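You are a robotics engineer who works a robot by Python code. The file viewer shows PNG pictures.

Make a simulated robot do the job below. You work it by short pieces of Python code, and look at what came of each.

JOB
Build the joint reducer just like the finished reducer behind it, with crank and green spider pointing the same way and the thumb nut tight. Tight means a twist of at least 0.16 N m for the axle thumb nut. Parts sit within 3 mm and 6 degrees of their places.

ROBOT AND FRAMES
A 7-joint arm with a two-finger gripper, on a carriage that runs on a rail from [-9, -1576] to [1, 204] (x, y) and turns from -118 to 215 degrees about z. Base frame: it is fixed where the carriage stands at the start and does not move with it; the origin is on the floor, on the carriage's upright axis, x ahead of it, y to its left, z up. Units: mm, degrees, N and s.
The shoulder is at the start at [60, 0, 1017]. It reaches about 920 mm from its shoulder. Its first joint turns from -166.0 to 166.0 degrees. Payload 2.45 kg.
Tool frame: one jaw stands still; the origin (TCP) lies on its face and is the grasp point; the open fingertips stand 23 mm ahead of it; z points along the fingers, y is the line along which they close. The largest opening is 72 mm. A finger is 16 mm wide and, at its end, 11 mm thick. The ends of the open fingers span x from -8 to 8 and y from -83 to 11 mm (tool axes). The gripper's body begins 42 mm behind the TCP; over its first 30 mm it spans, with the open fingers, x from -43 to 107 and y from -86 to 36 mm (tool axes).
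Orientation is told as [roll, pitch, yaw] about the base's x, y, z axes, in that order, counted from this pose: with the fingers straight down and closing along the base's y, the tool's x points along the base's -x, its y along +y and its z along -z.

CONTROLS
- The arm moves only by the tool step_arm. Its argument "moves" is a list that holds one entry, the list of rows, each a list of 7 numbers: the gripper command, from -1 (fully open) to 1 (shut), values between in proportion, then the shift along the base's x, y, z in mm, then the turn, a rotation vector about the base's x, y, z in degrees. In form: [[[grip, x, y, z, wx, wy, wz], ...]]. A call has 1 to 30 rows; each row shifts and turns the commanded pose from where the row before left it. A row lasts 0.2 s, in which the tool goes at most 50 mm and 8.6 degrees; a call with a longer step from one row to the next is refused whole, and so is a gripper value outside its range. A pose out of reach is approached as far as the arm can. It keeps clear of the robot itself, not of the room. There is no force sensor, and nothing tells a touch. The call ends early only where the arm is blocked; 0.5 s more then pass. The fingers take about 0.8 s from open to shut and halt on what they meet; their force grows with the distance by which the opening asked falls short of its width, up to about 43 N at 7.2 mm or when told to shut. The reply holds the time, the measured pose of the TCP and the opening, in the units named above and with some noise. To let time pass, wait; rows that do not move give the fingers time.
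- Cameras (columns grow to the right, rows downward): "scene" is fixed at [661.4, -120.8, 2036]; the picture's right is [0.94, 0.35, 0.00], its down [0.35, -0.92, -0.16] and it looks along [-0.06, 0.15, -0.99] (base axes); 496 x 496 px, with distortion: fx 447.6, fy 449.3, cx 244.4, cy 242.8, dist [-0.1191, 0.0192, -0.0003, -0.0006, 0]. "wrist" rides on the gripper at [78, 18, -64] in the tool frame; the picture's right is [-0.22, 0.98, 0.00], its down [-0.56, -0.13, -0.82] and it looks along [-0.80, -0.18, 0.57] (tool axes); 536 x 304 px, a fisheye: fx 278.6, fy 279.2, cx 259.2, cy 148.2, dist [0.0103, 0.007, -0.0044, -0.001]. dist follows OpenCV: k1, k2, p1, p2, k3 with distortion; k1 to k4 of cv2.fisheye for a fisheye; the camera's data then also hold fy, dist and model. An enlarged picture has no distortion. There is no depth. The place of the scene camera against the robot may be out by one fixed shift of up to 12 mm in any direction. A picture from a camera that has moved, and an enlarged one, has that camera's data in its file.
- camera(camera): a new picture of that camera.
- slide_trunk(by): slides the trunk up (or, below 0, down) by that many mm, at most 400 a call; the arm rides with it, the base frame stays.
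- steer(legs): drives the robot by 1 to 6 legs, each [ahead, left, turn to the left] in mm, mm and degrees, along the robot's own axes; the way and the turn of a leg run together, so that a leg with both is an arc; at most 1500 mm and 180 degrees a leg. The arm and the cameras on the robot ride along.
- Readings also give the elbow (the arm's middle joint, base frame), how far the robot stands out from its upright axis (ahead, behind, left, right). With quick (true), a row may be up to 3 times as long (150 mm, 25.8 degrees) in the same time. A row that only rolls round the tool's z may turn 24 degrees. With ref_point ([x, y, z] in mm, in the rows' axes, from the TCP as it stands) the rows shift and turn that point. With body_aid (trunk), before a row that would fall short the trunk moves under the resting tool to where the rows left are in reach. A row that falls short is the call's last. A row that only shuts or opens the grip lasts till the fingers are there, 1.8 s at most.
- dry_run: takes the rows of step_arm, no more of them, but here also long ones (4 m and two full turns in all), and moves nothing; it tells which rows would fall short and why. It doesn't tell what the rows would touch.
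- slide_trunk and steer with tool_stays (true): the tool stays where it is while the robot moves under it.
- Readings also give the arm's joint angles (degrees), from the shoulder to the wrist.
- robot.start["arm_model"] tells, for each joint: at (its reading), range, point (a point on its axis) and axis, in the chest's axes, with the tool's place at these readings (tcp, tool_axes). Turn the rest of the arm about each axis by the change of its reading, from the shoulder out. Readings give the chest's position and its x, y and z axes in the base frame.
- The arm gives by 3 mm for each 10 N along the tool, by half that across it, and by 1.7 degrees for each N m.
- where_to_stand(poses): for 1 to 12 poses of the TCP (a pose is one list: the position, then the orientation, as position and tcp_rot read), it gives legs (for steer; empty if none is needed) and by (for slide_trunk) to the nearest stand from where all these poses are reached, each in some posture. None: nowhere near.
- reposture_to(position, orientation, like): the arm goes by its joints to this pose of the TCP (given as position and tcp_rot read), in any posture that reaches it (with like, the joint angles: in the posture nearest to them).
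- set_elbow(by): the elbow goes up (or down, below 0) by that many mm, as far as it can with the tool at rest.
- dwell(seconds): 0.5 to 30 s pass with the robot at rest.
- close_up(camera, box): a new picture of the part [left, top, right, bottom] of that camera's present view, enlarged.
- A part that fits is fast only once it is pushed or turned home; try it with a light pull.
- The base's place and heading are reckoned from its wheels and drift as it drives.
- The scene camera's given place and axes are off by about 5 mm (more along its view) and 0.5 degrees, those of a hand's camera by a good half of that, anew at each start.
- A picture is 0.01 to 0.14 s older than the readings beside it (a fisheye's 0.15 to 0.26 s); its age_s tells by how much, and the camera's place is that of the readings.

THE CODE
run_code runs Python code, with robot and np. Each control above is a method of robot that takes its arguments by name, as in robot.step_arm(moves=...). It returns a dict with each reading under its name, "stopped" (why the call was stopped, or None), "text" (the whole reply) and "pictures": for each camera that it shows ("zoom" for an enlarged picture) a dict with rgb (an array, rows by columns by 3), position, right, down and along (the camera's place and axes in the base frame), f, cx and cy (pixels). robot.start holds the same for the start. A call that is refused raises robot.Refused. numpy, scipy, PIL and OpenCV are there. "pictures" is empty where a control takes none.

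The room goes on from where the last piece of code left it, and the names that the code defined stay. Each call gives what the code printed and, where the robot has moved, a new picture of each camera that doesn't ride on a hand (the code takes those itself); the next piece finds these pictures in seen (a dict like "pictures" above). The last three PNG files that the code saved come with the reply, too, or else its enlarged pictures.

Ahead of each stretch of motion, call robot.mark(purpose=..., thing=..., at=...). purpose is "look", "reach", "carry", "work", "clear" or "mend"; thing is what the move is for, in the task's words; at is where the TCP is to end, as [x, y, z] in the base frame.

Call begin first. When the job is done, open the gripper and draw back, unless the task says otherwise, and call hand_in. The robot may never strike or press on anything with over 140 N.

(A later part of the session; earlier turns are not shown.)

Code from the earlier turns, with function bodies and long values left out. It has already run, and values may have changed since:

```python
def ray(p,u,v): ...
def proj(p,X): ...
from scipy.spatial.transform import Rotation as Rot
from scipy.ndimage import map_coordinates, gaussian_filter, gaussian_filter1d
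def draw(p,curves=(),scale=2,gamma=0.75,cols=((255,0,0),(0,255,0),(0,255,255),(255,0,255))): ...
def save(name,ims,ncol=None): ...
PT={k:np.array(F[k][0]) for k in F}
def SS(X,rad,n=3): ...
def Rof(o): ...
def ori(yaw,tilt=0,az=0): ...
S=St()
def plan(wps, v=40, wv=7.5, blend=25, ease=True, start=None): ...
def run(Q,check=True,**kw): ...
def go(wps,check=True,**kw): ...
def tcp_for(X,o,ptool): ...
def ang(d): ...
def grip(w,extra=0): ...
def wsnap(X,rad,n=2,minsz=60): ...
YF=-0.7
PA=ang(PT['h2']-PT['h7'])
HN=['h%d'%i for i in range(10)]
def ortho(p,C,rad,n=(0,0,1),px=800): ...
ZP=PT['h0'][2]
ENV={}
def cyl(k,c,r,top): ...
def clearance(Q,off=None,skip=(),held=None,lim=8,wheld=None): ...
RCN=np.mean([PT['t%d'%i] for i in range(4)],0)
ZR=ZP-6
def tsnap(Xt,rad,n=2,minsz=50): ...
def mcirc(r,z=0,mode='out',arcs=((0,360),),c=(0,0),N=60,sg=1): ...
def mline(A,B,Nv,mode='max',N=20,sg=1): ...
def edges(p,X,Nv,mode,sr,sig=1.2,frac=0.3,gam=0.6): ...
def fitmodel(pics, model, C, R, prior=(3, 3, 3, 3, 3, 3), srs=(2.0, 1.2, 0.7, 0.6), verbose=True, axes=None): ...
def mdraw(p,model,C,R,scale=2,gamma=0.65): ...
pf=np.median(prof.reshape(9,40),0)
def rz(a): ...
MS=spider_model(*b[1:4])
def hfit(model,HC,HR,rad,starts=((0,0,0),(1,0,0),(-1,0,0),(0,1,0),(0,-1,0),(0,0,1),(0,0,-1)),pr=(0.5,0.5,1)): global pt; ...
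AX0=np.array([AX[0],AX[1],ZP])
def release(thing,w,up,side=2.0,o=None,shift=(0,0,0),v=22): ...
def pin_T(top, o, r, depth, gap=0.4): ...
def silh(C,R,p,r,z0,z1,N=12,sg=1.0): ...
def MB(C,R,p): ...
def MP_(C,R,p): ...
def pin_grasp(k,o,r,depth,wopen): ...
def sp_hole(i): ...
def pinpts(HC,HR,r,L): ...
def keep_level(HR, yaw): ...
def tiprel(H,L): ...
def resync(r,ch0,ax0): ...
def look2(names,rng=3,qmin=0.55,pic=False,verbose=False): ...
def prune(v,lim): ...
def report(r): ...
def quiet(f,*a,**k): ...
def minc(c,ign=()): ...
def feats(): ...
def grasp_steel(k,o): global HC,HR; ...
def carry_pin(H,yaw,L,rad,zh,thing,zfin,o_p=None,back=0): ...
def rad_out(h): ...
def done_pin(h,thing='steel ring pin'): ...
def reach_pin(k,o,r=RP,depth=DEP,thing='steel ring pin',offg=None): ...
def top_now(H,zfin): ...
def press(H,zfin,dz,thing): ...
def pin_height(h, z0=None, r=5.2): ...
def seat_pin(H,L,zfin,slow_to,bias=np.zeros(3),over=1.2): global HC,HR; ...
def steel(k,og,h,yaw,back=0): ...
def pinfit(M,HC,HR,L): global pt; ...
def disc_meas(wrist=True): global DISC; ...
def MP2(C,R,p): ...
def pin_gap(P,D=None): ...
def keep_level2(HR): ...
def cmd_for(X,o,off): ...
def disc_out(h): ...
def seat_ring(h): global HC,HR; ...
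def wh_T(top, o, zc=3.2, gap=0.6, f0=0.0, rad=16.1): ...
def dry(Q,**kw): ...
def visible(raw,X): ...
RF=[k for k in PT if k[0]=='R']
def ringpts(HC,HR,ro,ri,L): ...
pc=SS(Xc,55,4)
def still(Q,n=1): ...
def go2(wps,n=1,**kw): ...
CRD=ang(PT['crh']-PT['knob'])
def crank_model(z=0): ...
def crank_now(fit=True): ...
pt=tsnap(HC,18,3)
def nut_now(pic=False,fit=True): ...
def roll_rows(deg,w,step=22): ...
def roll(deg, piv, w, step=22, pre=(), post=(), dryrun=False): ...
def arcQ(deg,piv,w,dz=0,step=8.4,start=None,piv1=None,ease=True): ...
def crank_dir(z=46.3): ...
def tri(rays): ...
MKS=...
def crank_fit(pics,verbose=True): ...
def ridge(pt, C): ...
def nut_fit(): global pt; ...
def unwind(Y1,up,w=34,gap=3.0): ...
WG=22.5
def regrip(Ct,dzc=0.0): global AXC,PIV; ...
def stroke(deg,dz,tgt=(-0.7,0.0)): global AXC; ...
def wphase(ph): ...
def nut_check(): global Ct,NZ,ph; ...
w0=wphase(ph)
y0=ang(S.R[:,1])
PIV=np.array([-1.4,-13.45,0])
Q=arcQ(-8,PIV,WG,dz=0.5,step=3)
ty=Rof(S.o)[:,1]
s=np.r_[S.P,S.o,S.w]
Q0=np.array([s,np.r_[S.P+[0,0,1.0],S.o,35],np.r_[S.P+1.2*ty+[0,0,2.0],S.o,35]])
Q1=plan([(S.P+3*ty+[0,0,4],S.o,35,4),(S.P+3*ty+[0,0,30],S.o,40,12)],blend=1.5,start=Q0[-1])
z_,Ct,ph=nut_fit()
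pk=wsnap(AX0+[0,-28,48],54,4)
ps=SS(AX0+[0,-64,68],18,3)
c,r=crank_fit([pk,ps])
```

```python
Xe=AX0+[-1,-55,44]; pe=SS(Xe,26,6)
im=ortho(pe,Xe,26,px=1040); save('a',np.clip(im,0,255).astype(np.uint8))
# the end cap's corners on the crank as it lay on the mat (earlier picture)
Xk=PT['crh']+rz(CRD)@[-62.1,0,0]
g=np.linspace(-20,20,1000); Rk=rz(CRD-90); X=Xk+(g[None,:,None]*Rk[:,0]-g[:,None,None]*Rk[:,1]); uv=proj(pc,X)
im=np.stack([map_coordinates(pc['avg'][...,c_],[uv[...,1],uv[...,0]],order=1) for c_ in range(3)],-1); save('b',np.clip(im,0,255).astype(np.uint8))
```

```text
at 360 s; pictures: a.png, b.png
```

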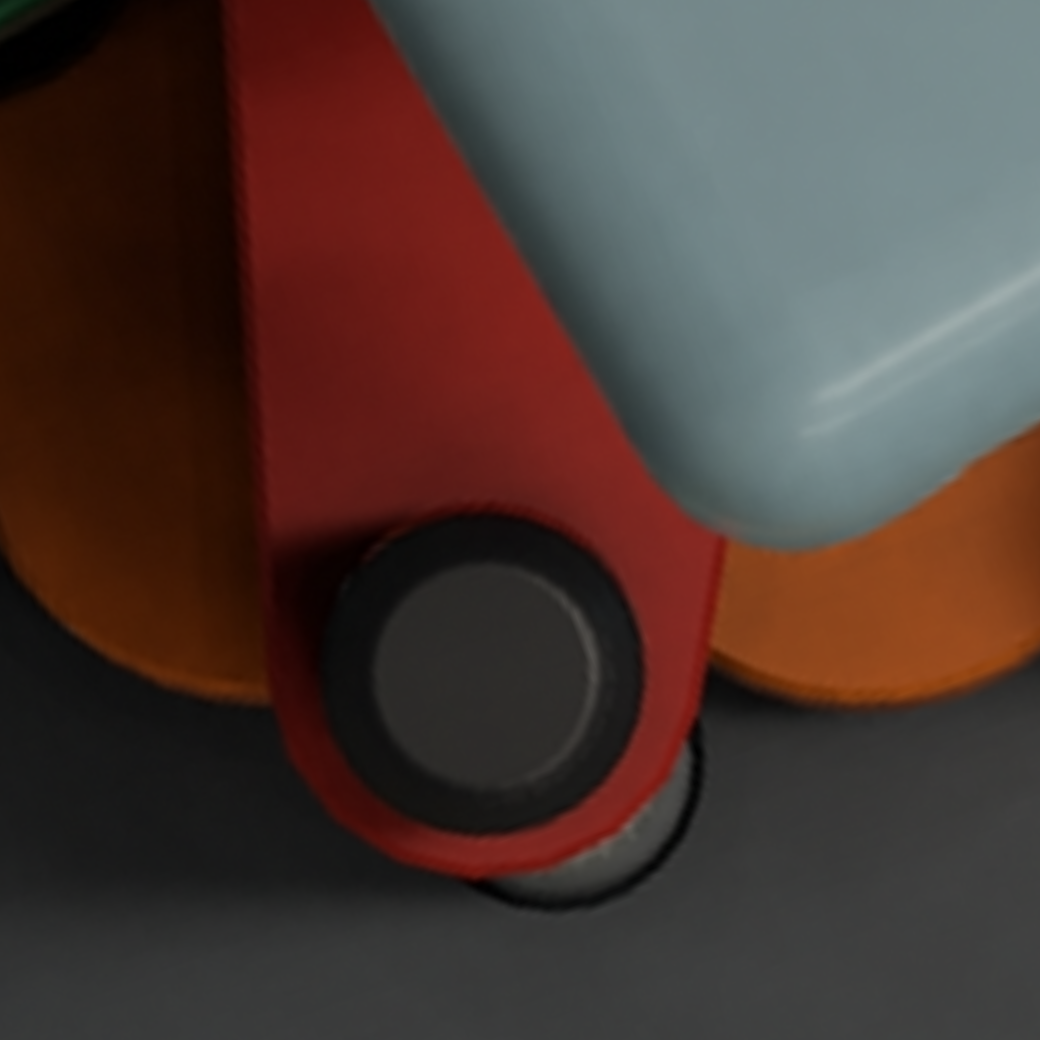

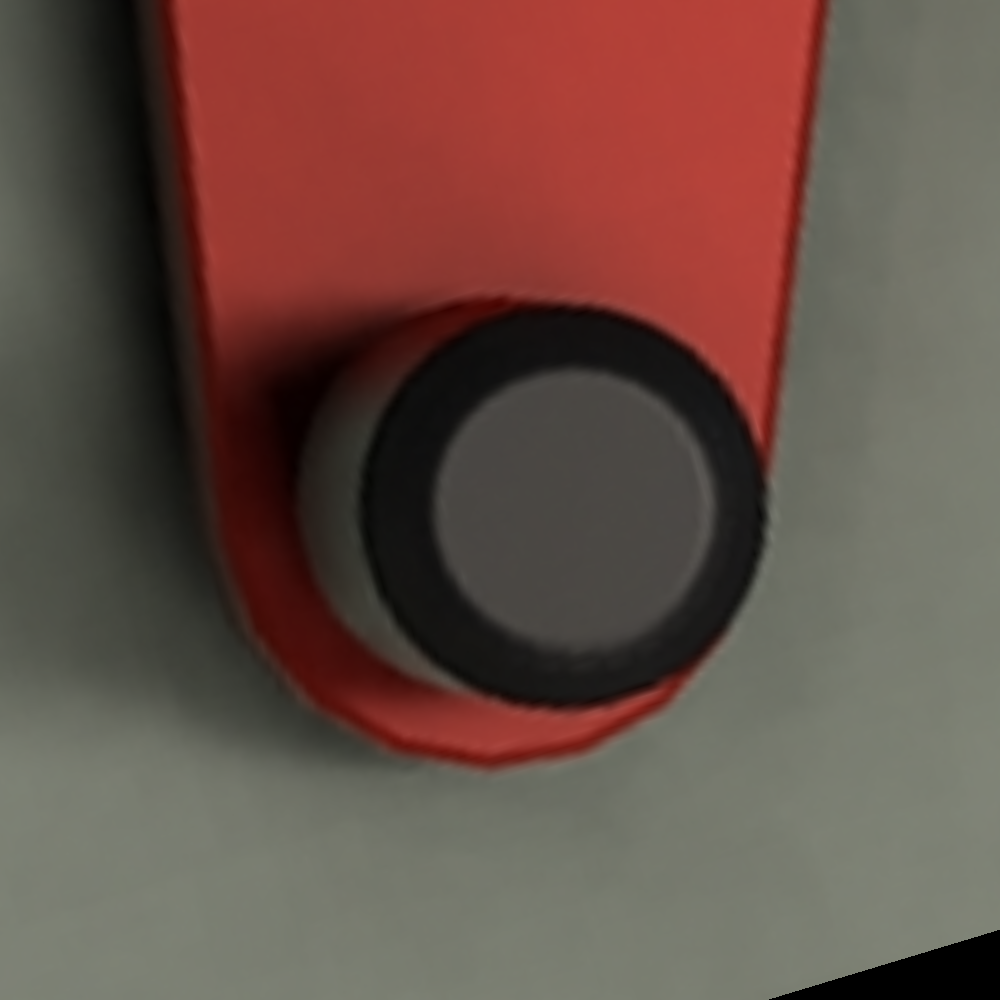

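```python
# outline of the top face, learnt from the picture of the crank on the mat
Rk=rz(CRD); out=[]
def probe(P,Nv,mode,sr=1.2):
    X=PT['crh']+P@Rk.T; uv,ok=edges(pc,X,Nv@Rk.T,mode,sr,frac=0.25); W=[]
    for u in uv:
        o_,d_=ray(pc,*u); W.append(Rk.T@(o_+d_*(PT['crh'][2]-o_[2])/d_[2]-PT['crh']))
    return np.array(W)
th=np.radians(np.arange(-96,97,3.)); U=np.c_[np.cos(th),np.sin(th),0*th]
Wh=probe(U*17.7,U,'in'); print(np.round(np.linalg.norm(Wh[:,:2],axis=1),2))
th=np.radians(np.arange(100,215,4.)); U=np.c_[np.cos(th),np.sin(th),0*th]
We=probe(U*10.3+[-62.1,0,0],U,'in',0.9); print(np.round(np.linalg.norm(We[:,:2]-[-62.1,0],axis=1),2))
pk1=wsnap(AX0+[0,0,46],27,4); pk2=wsnap(AX0+[-2,-62,52],27,4)
g=lambda im:(255*(im/255.)**0.65).astype(np.uint8)
save('a',g(draw(pk1,scale=2))); save('b',g(draw(pk2,scale=2)))
```

```text
[17.55 17.46 17.43 17.43 17.48 17.61 17.56 17.46 17.45 17.39 17.43 17.57 17.67 17.59 17.48 17.41 17.48 17.55 17.63 17.69 17.58 17.51 17.49 17.52 17.6  17.72
 17.66 17.54 17.49 17.48 17.53 17.62 17.75 17.71 17.56 17.58 17.64 17.65 17.78 17.87 17.77 17.71 17.69 17.72 17.8  17.93 17.85 17.71 17.66 17.69 17.7  17.82
 17.94 17.82 17.75 17.7  17.72 17.8  17.88 17.9  17.75 17.77 17.75 17.75 17.8 ]
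[ 9.5   9.49 11.06 10.93 11.03 11.   10.97 10.91 10.91 10.94  9.59  9.52  9.5   9.49  9.5  10.23 10.08 10.08 10.04 10.14 10.12  9.95  9.85  9.94  9.92  9.94
  9.43  9.49  9.48]
at 360 s; pictures: a.png, b.png
```

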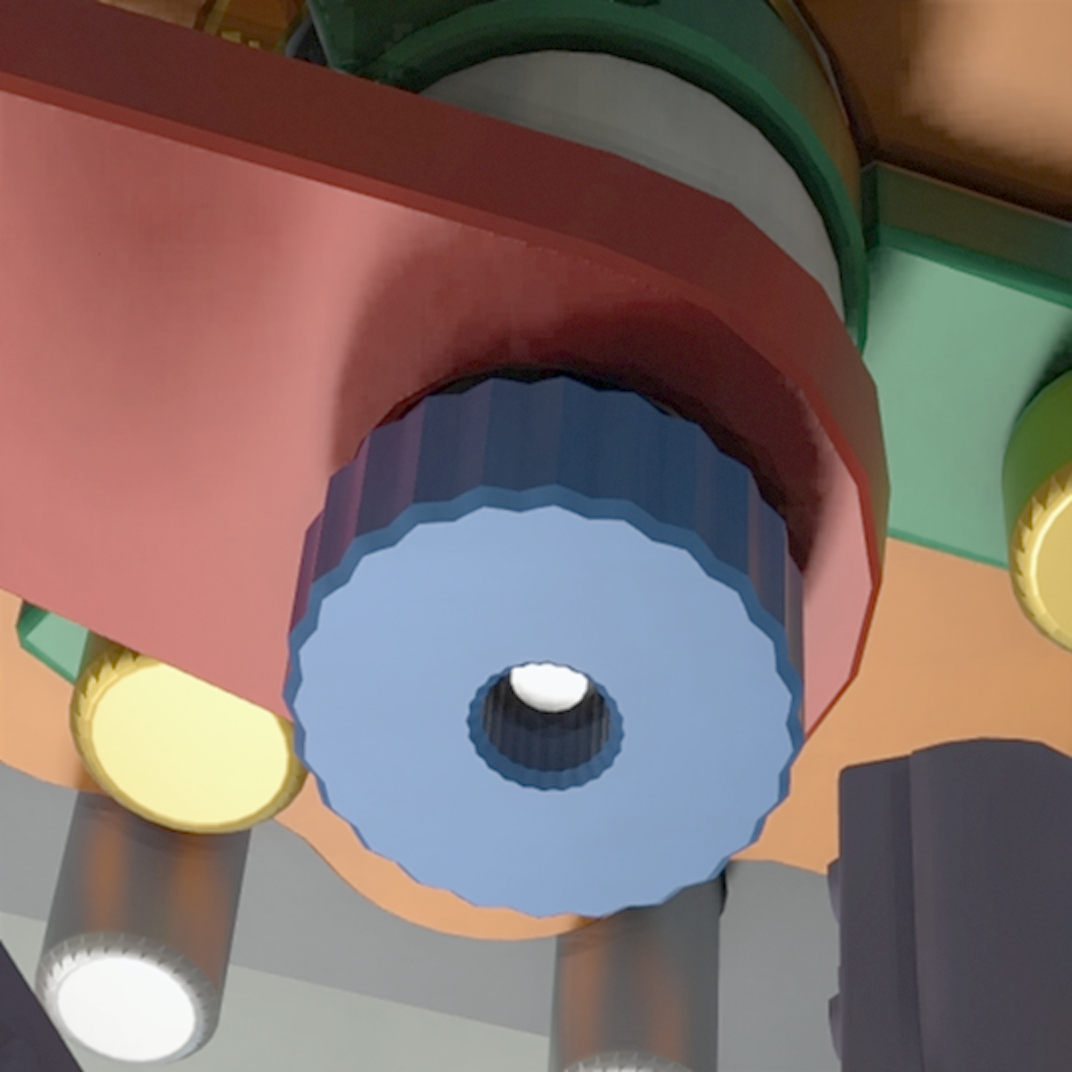

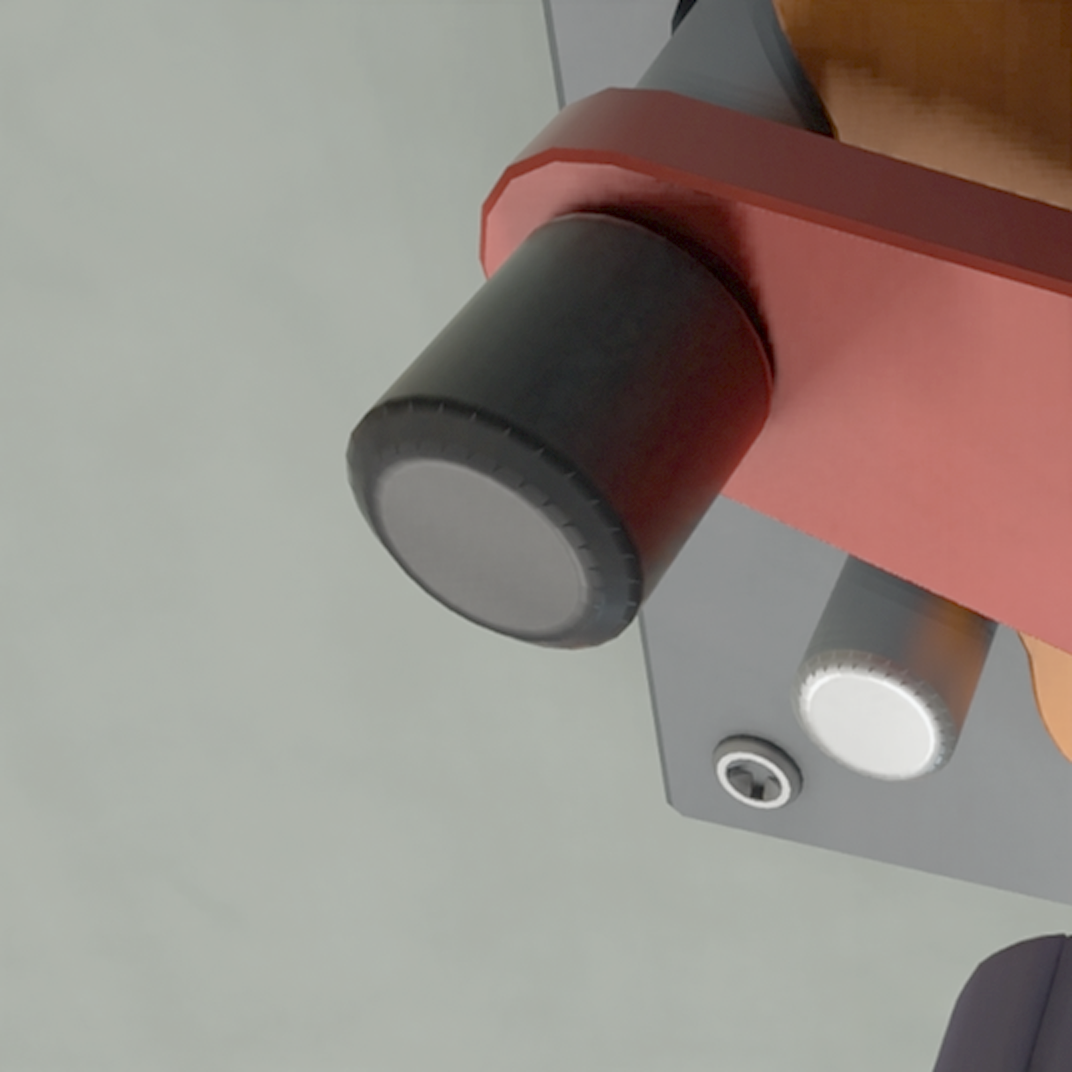

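```python
def poly_model(V,z,mode,pic=None,n=5):
    ms=[]
    for a,b in zip(V[:-1],V[1:]):
        d=(b-a)/np.linalg.norm(b-a); N=max(4,int(np.linalg.norm(b-a)/1.2)); m=mline(np.r_[a+0.1*(b-a),z],np.r_[b-0.1*(b-a),z],[d[1],-d[0],0],mode,N=N)
        if pic is not None: m['pic']=pic
        ms.append(m)
    return ms
def hubV(r,a0,a1): t=np.radians(np.arange(a0,a1+1,20.)); return np.c_[np.cos(t),np.sin(t)]*r
def CM(hk):
    def model(C,R,p):
        M=[]; cam=R.T@(p['position']-C)
        if p is pk1:
            M+=poly_model(hubV(17.8,-20,100),0,'in'); M+=[mline([-5,17.3,0],[-30,14.3,0],[0.12,0.99,0],'in')]
            M+=[mline([-12,-16.95,-0.5],[-28,-15.05,-0.5],[0.12,-0.99,0],'max')]
            M+=poly_model(hubV(18.3,40,100),-9.5,'max')+[mline([-5,17.8,-9.5],[-30,14.8,-9.5],[0.12,0.99,0],'max')]
        elif p is pk2:
            M+=[mline([-36,13.6,0],[-56,11.2,0],[0.12,0.99,0],'in'),mline([-36,14.1,-9.5],[-60,11.2,-9.5],[0.12,0.99,0],'max'),mline([-34,-14.35,-0.5],[-52,-12.2,-0.5],[0.12,-0.99,0],'max')]
            M+=[mcirc(10.05,0,'in',arcs=((110,185),),c=(-62.1,0),N=100),mcirc(5.5,hk,'max',c=(-62.1,0))]
        else:
            M+=[mcirc(10.6,-0.5,'max',arcs=((105,255),),c=(-62.1,0),N=80),mcirc(5.53,hk,'max',c=(-62.1,0)),mline([-32,14.55,-0.5],[-58,11.45,-0.5],[0.12,0.99,0],'max')]
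        return M
    return model
for hk in (25.0,25.75,26.3):
  for tl in (3.5,5.5):
    R=rz(87.8)@Rot.from_euler('y',-tl,degrees=True).as_matrix(); C=AX0+[0.2,0,46.1+15.5*np.radians(tl)]
    c,r=fitmodel([pk1,pk2,pe],CM(hk),C,R,prior=(1,1,1,2,2,2),verbose=False,srs=(1.2,0.8,0.5,0.4))
    print(hk,tl,'hole',c-AX0,'dir %.2f droop %.2f roll %.2f q %.2f'%(ang(r[:,0]),np.degrees(np.arcsin(r[2,0])),np.degrees(np.arcsin(r[2,1])),fitmodel.q),'total %.2f'%np.degrees(Rot.from_matrix(r@rz(PA).T).magnitude()))
    if hk==25.75 and tl==3.5: cb,rb_=c,r
m=CM(25.75); save('a',[g(mdraw(p_,m(cb,rb_,p_),cb,rb_,scale=1)) for p_ in (pk1,pk2,pe)])
```

```text
25.0 3.5 hole [ 0.52 -0.34 46.56] dir 86.81 droop 4.03 roll 2.28 q 0.66 total 5.38
25.0 5.5 hole [ 0.51 -0.34 46.59] dir 86.82 droop 4.05 roll 2.29 q 0.66 total 5.39
25.75 3.5 hole [ 0.81 -0.3  46.11] dir 86.66 droop 4.15 roll 1.88 q 0.68 total 5.40
25.75 5.5 hole [ 0.79 -0.29 46.15] dir 86.68 droop 4.17 roll 1.89 q 0.67 total 5.42
26.3 3.5 hole [ 0.82 -0.29 46.08] dir 86.64 droop 4.11 roll 1.93 q 0.64 total 5.40
26.3 5.5 hole [ 0.83 -0.29 46.08] dir 86.65 droop 4.13 roll 1.90 q 0.64 total 5.40
at 360 s; pictures: a.png
```

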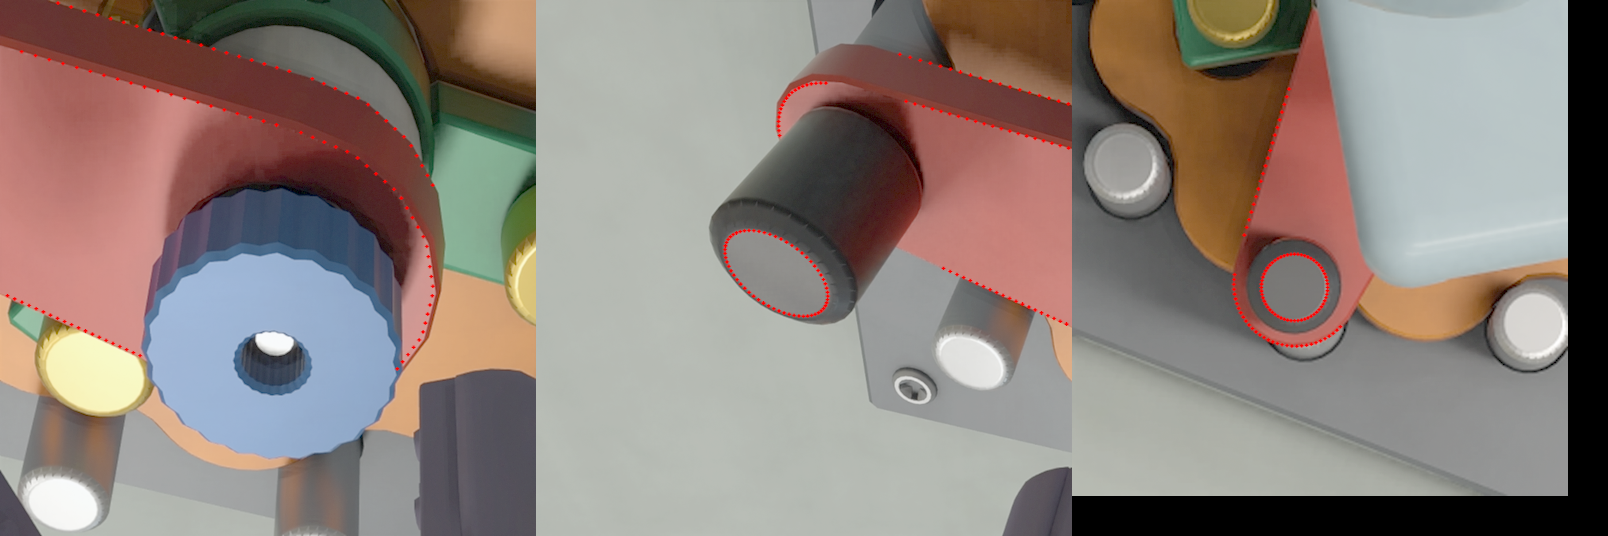

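```python
KN=cb+rb_@[-62.1,0,16]; print(KN-AX0)
ENV.pop('crknob',None); cyl('crknob',KN,8.6,ZP+68.5)
og=ori(90); ty=Rof(og)[:,1]
Tg=tcp_for(np.r_[KN[:2],ZP+53.5],og,[0,YF-8-0.8,23]); off0=np.array([0.3,-0.3,3.0])
Th=Tg+[0,0,23]+3.2*ty-off0
Q=still(plan([(np.r_[S.P[:2]*0.2+Th[:2]*0.8,S.P[2]+3],og*[0.88,1,1],28,20),(Th,og,27,10)],blend=10,wv=8)); clearance(Q,off=off0,lim=16); print(len(Q),dry(Q))
robot.mark(purpose='reach',thing='red crank',at=[float(x) for x in Tg])
r=run(Q); look2(feats()+RF,pic=True); print('knob in tool',S.R.T@(KN-S.T),'tips',(S.T+S.R@[0,0,23])[2]-ZP)
```

```text
[ -2.34 -63.31  57.57]
clearance {('fing', 'crknob'): 8.7}
11 every row is in reach
 t 362.0 pos [ 619.4  -74.  1120.7] err [ 0.07 -0.67  5.42] w 26.7 q [  38   42   38   78  -49   82 -110] 
W144 n 12 ['s3', 't0', 'q1', 'q2', 'r0', 'r4', 'P1', 'P3', 'P4', 'P5', 'P6', 'P8'] res 0.14 off [ 0.16 -1.58  3.01] rot [ 0.24  0.56 -0.78] dv [-2.17 -0.01 -1.33]
knob in tool [ -1.28 -13.23  41.82] tips 76.51198591772788
at 362 s; pictures: scene, w.png
```

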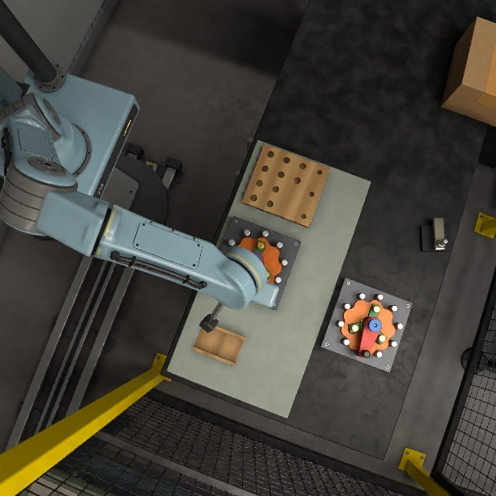

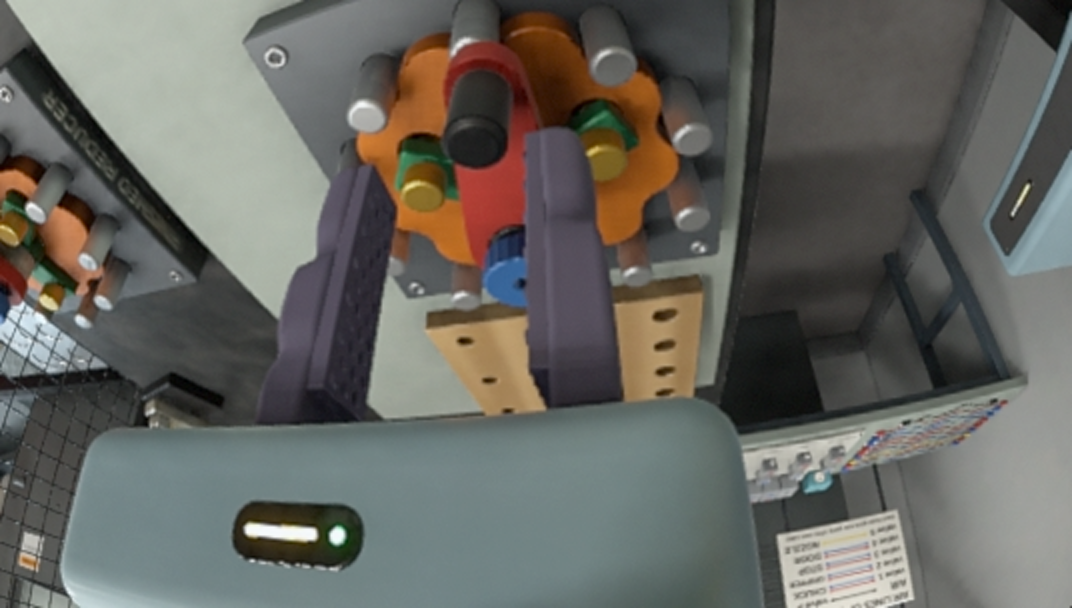

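```python
o1=np.array([90.5,0.5,-0.25]); off=S.off.copy()
Tg=tcp_for(np.r_[KN[:2],ZP+52.0],og,[0,YF-8-0.3,23]); Pg=Tg-off
go([(Pg+2.6*ty+[0,0,12],o1,26,9),(Pg+2.0*ty+[0,0,2.5],o1,24,5),(Pg,o1,21,3)],blend=[3,1.5]); grip(14.2)
look2(feats()+RF,pic=True); print('tool rel',S.T-AX0,'tips',(S.T+S.R@[0,0,23])[2]-ZP)
def knob_now():
    global pk2
    # the knob's top in the hand, and from that in the room
    C0=np.array([0,-8.5,23-(67.7-((S.T+S.R@[0,0,23])[2]-ZP))]); pt=tsnap(C0+[0,0,12],26,3)
    save('a',g(draw(pt,scale=2))); return pt
pt=knob_now()
```

```text
t 364.1 pos [ 624.4  -71.3 1097.2] err [1.23 0.74 6.43] w 21.6 q [  38   44   38   80  -50   78 -108] 
 t 364.7 pos [ 624.5  -71.3 1097.2] err [1.33 0.74 6.43] w 15.4 q [  38   44   38   80  -50   78 -108] 
W145 n 11 ['s3', 't0', 'q1', 'q2', 'P1', 'P3', 'P4', 'P5', 'P8', 'P9', 'R1'] res 0.24 off [ 0.77 -0.85  4.78] rot [ 0.22  0.49 -0.61] dv [-1.46  0.02 -1.26]
tool rel [-10.73 -62.58  76.77] tips 53.766677344905816
at 365 s; pictures: scene, w.png, a.png
```

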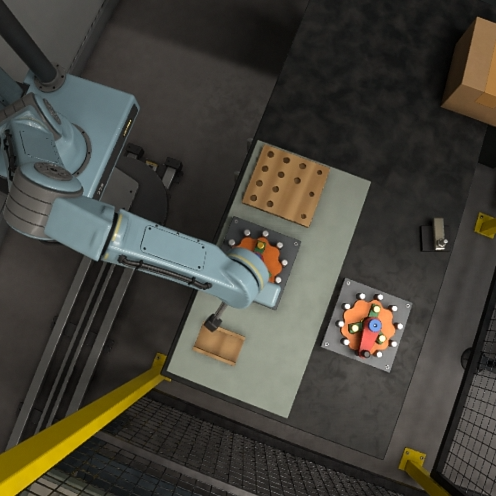

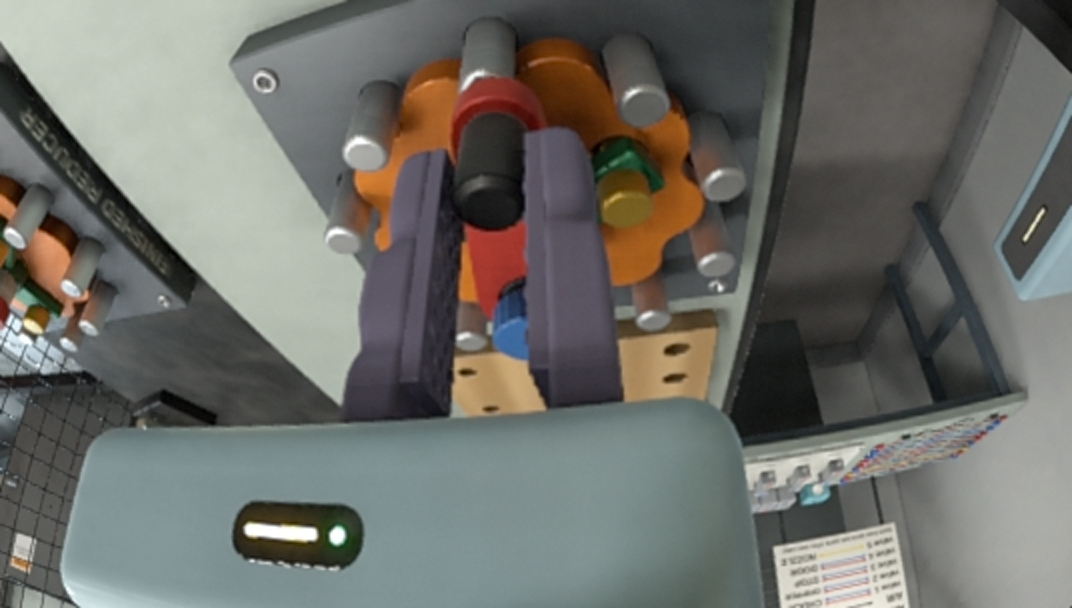

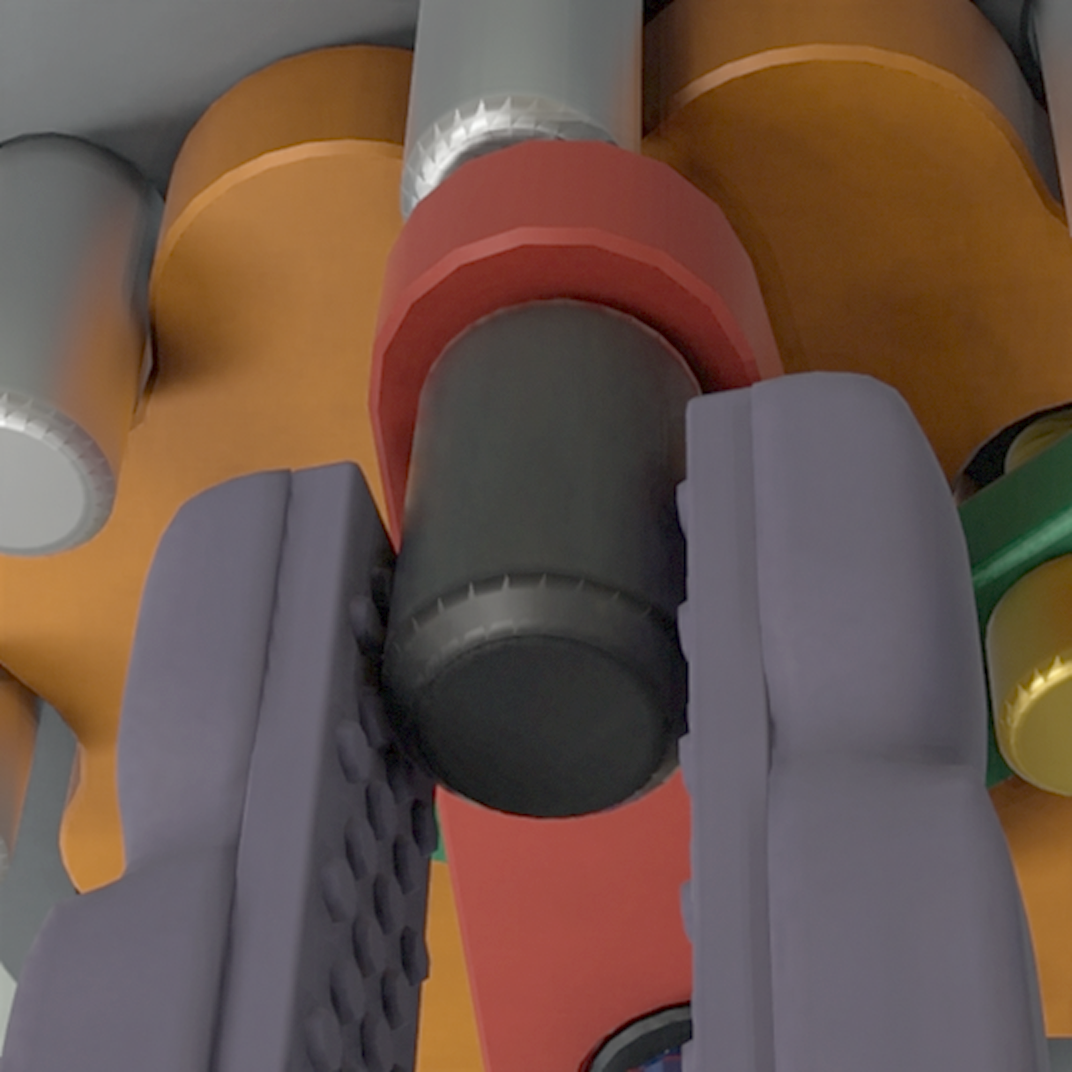

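```python
robot.mark(purpose='work',thing='red crank',at=[float(x) for x in S.T+[2.2,1.9,3.2]])
o2=S.o+[2.0,0,-4.0]
go2([(S.P+[2.2,1.9,3.4],o2,14.2,1.1)],n=2,wv=1.2)
look2(feats()+RF,pic=True); print('tool rel',S.T-AX0)
def crank_front():
    global pf
    pf=wsnap(AX0+[0,-58,52],27,4)
    def model(C,R,p): return [mcirc(10.05,0,'in',arcs=((100,260),),c=(-62.1,0),N=100),mcirc(10.65,-9.5,'max',arcs=((125,235),),c=(-62.1,0),N=100),mcirc(5.5,25.75,'max',c=(-62.1,0)),mline([-34,-14.35,-0.5],[-14,-16.75,-0.5],[0.12,-0.99,0],'max')]
    best=None
    for tl in (0,1.5,3,4.5):
        for dr in (87,88.5,90,91.5):
            R=rz(dr)@Rot.from_euler('y',-tl,degrees=True).as_matrix(); C=AX0+[0.3,-0.5,45.7+15.5*np.radians(tl)]
            c,r=fitmodel([pf],model,C,R,prior=(0.3,0.3,0.3,2,2,2),verbose=False,srs=(1.2,0.8,0.5,0.4))
            if best is None or fitmodel.q>best[0]: best=(fitmodel.q,c,r)
    q,c,r=best; print('hole',c-AX0,'dir %.2f droop %.2f roll %.2f q %.2f'%(ang(r[:,0]),np.degrees(np.arcsin(r[2,0])),np.degrees(np.arcsin(r[2,1])),q),'knob',c+r@[-62.1,0,25.75]-AX0)
    save('a',g(mdraw(pf,model(c,r,pf),c,r,scale=2))); return c,r
c,r=crank_front()
```

```text
t 366.4 pos [ 627.9  -70.  1100.4] err [2.53 0.14 6.23] w 15.4 q [  36   43   36   80  -52   78 -108] 
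W146 n 10 ['s3', 'q2', 'P1', 'P3', 'P4', 'P5', 'P8', 'P9', 'R3', 'R4'] res 0.21 off [ 1.53 -0.67  4.71] rot [ 0.21  0.27 -0.64] dv [-2.39  0.61  0.1 ]
tool rel [ -7.77 -60.5   80.1 ]
hole [ 0.6  -0.12 46.06] dir 89.74 droop 0.21 roll 0.05 q 0.76 knob [  0.33 -62.31  71.58]
at 366 s; pictures: scene, w.png, a.png
```

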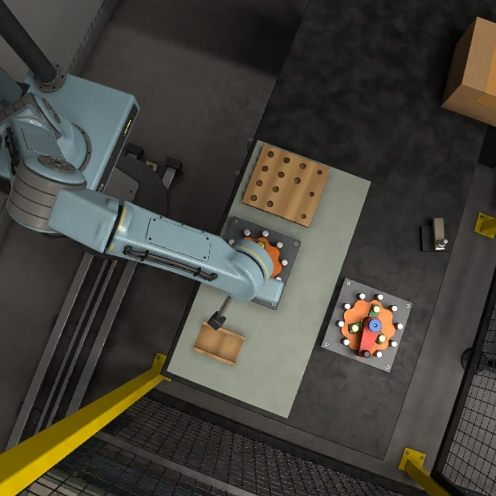

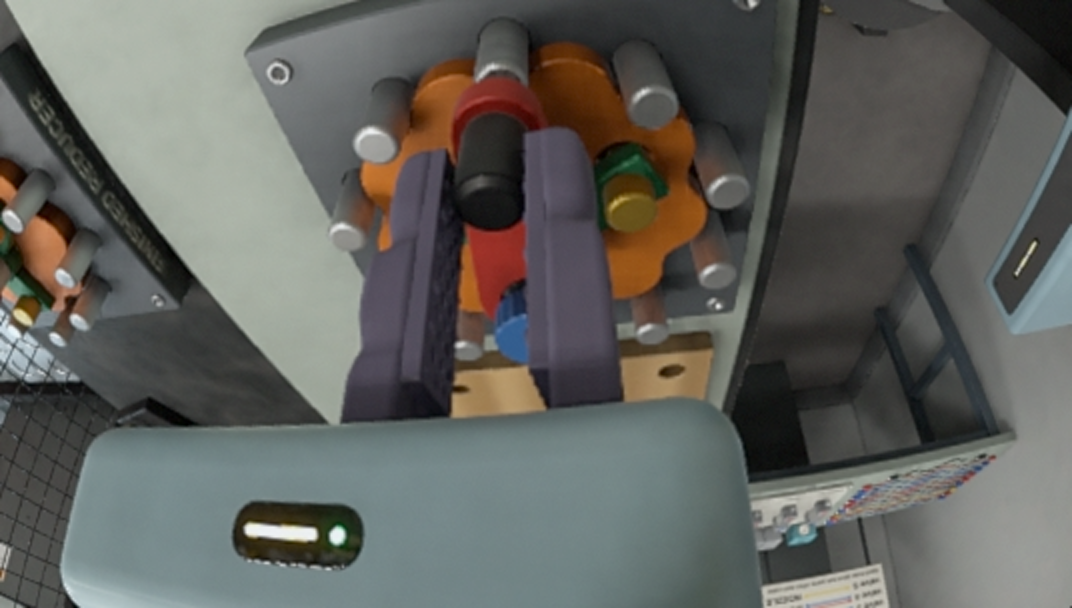

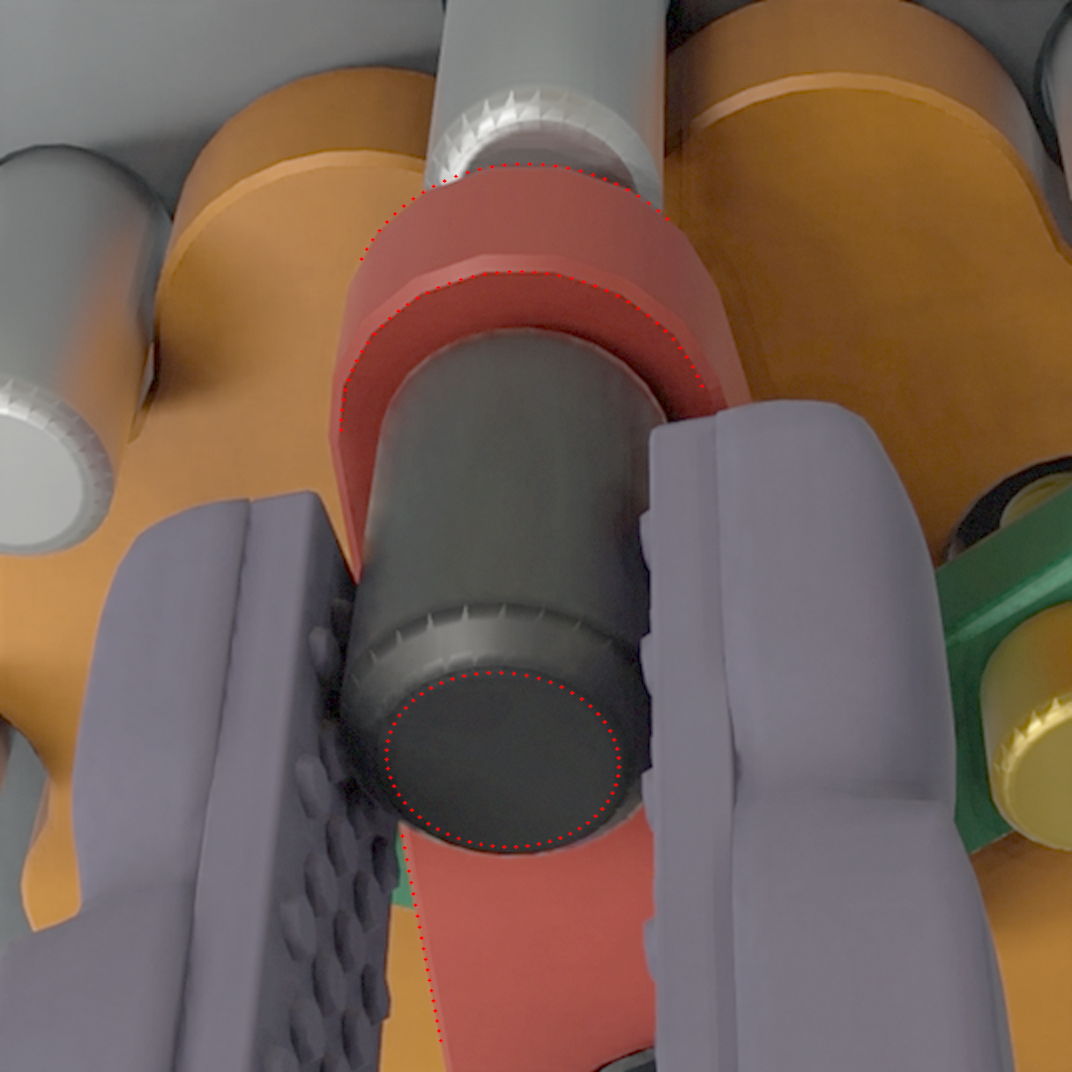

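```python
go([(S.P+[-0.2,-1.0,0],S.o,14.2,0.6)])
ty=Rof(S.o)[:,1]; robot.mark(purpose='clear',thing='red crank',at=[float(x) for x in S.T+3*ty+[0,0,26]])
s=np.r_[S.P,S.o,S.w]
Q0=np.array([s,s,np.r_[S.P+0.2*ty,S.o,23],np.r_[S.P+0.8*ty,S.o,23],np.r_[S.P+1.8*ty,S.o,23]])
Q1=plan([(S.P+3.2*ty+[0,0,1.5],S.o,23,3),(S.P+3.2*ty+[0,0,26],S.o,30,11)],blend=1.2,start=Q0[-1])
r=run(still(np.vstack([Q0,Q1[1:]]),2))
look2(feats()+RF,pic=True); c,r=crank_front()
```

```text
t 367.1 pos [ 625.8  -70.3 1100.9] err [0.63 0.84 6.73] w 15.4 q [  36   43   36   80  -52   77 -108] 
 t 369.8 pos [ 623.6  -71.9 1126.8] err [ 1.63 -0.62  6.64] w 30.7 q [  36   41   36   79  -52   81 -110] 
W147 n 12 ['s3', 't0', 't1', 'q1', 'q2', 'r4', 'P1', 'P3', 'P4', 'P5', 'P6', 'P8'] res 0.23 off [ 0.58 -1.23  5.1 ] rot [ 0.29  0.2  -0.51] dv [-1.82 -0.52 -1.14]
hole [ 0.09 -0.78 46.96] dir 89.31 droop 3.76 roll 0.33 q 0.69 knob [ -0.52 -64.43  68.58]
at 370 s; pictures: scene, w.png, a.png
```

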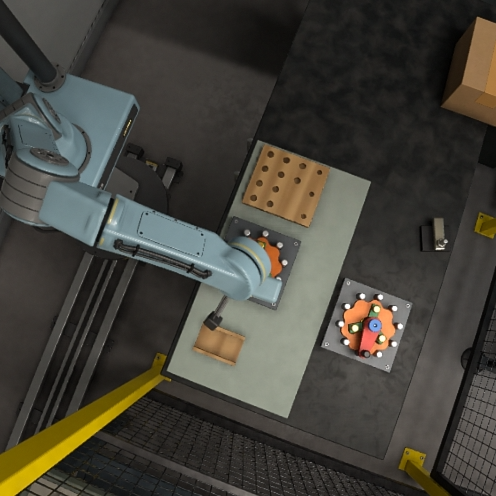

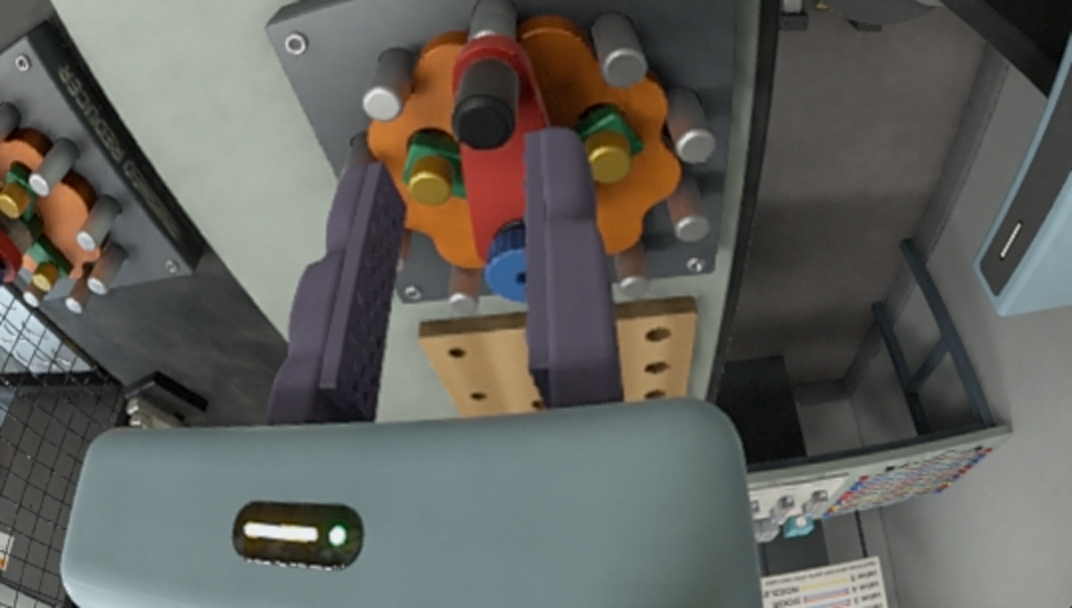

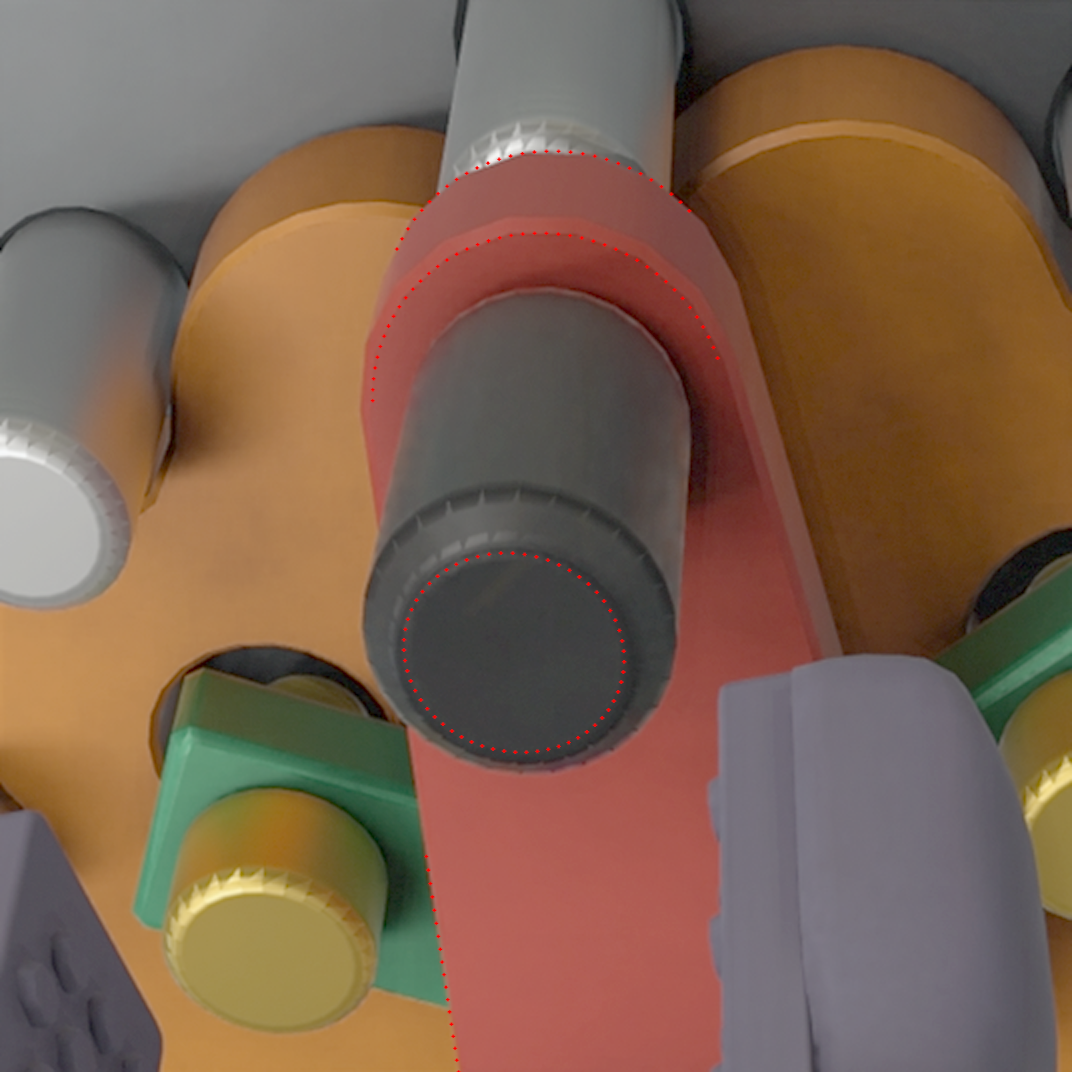

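```python
Pf=np.array([490,-25,1180.]); of=ori(15)
Q=still(plan([(S.P+[-12,0,32],S.o*[0.9,1,0.5],44,24),(Pf,of,72,40)],blend=20,wv=8),2); clearance(Q,off=np.zeros(3),lim=20); print(len(Q),dry(Q))
robot.mark(purpose='clear',thing='joint reducer',at=[float(x) for x in Pf])
r=run(Q)
look2(feats()+RF,pic=True)
pz=SS(AX0+[0,0,25],92,4); pr=SS(np.r_[RCN[:2],ZR+25],92,4)
save('s',[np.clip(ortho(pz,AX0+[0,0,25],86,px=760),0,255).astype(np.uint8),np.clip(ortho(pr,np.r_[RCN[:2],ZR+25],86,px=760),0,255).astype(np.uint8)])
pw=wsnap(AX0+[0,0,25],95,3); save('a',g(draw(pw,scale=2)))
for h in HN:
    try: pin_height(h,z0=np.r_[PT[h][:2],ZP+28.0])
    except Exception as ex: print(h,'not seen')
pics=disc_meas(wrist=False)
ps=SS(AX0+[0,0,22],55,4); SPC,SPR=fitmodel(ps,MS,AX0+[0,-0.3,21.5],rz(PA+121),prior=(1,1,.05,.05,.05,2)); print('spider',SPC-AX0,(ang(SPR[:,0])-PA)%360)
for i in range(3):
    X=sp_hole(i); X[2]=ZP+32.0
    try: pin_height('h0',z0=X,r=6.45)
    except Exception as ex: print(i,'not seen')
crank_dir(42.5)
```

```text
clearance {('fing', 'crknob'): 13.8}
14 every row is in reach
 t 372.5 pos [ 491.7  -25.3 1185.4] err [ 1.7 -0.3  5.4] w 70.5 q [ 38  17  28 104 -29  73 -41] 
W148 n 25 ['s0', 's1', 's2', 't1', 'r7', 'r8', 'q1', 'q2', 'r0', 'r1', 'r2', 'r4', 'r5', 'r6', 'q0', 'P1', 'P2', 'P3', 'P4', 'P5', 'P6', 'P8', 'P9', 'R4', 'R6'] res 0.29 off [ 0.32 -0.84  3.15] rot [ 0.26 -0.19 -0.57] dv [-0.94  0.59 -1.28]
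h0 top z rel 29.0 lateral 2.9 r 3.04 q 0.94
h1 top z rel 28.3 lateral 0.1 r 5.27 q 0.62
h2 top z rel 28.1 lateral 0.3 r 5.10 q 0.67
h3 top z rel 28.3 lateral 0.1 r 5.33 q 0.49
h4 top z rel 27.6 lateral 0.1 r 5.23 q 0.93
h5 top z rel 27.9 lateral 0.4 r 5.24 q 0.90
h6 top z rel 27.5 lateral 0.2 r 5.29 q 0.83
h7 top z rel 29.0 lateral 2.6 r 4.38 q 0.57
h8 top z rel 28.2 lateral 0.2 r 5.11 q 0.67
h9 top z rel 27.5 lateral 0.3 r 5.32 q 0.59
disc [ 0.57 -3.7  12.01] dir 120.00 q 0.46
pin gaps [0.13, 0.38, 0.49, 0.78, 0.99, 1.32, 1.35, 0.67, 0.27, 0.23]
fit x [-0.65  0.09 -0.    0.   -0.   -1.21] med 0.235 q 0.25 sd [0.03 0.04 0.05 0.05 0.05 0.07]
spider [ 0.61 -0.05 21.5 ] 119.79116763102826
h0 top z rel 32.0 lateral 0.5 r 6.45 q 0.83
h0 top z rel 32.2 lateral 0.2 r 6.04 q 0.51
h0 top z rel 30.8 lateral 0.3 r 6.30 q 0.56
knob [ -0.18 -64.23  68.25] dir -90.16 r 5.54 q 1.00
at 373 s; pictures: scene, w.png, s.png, a.png
```

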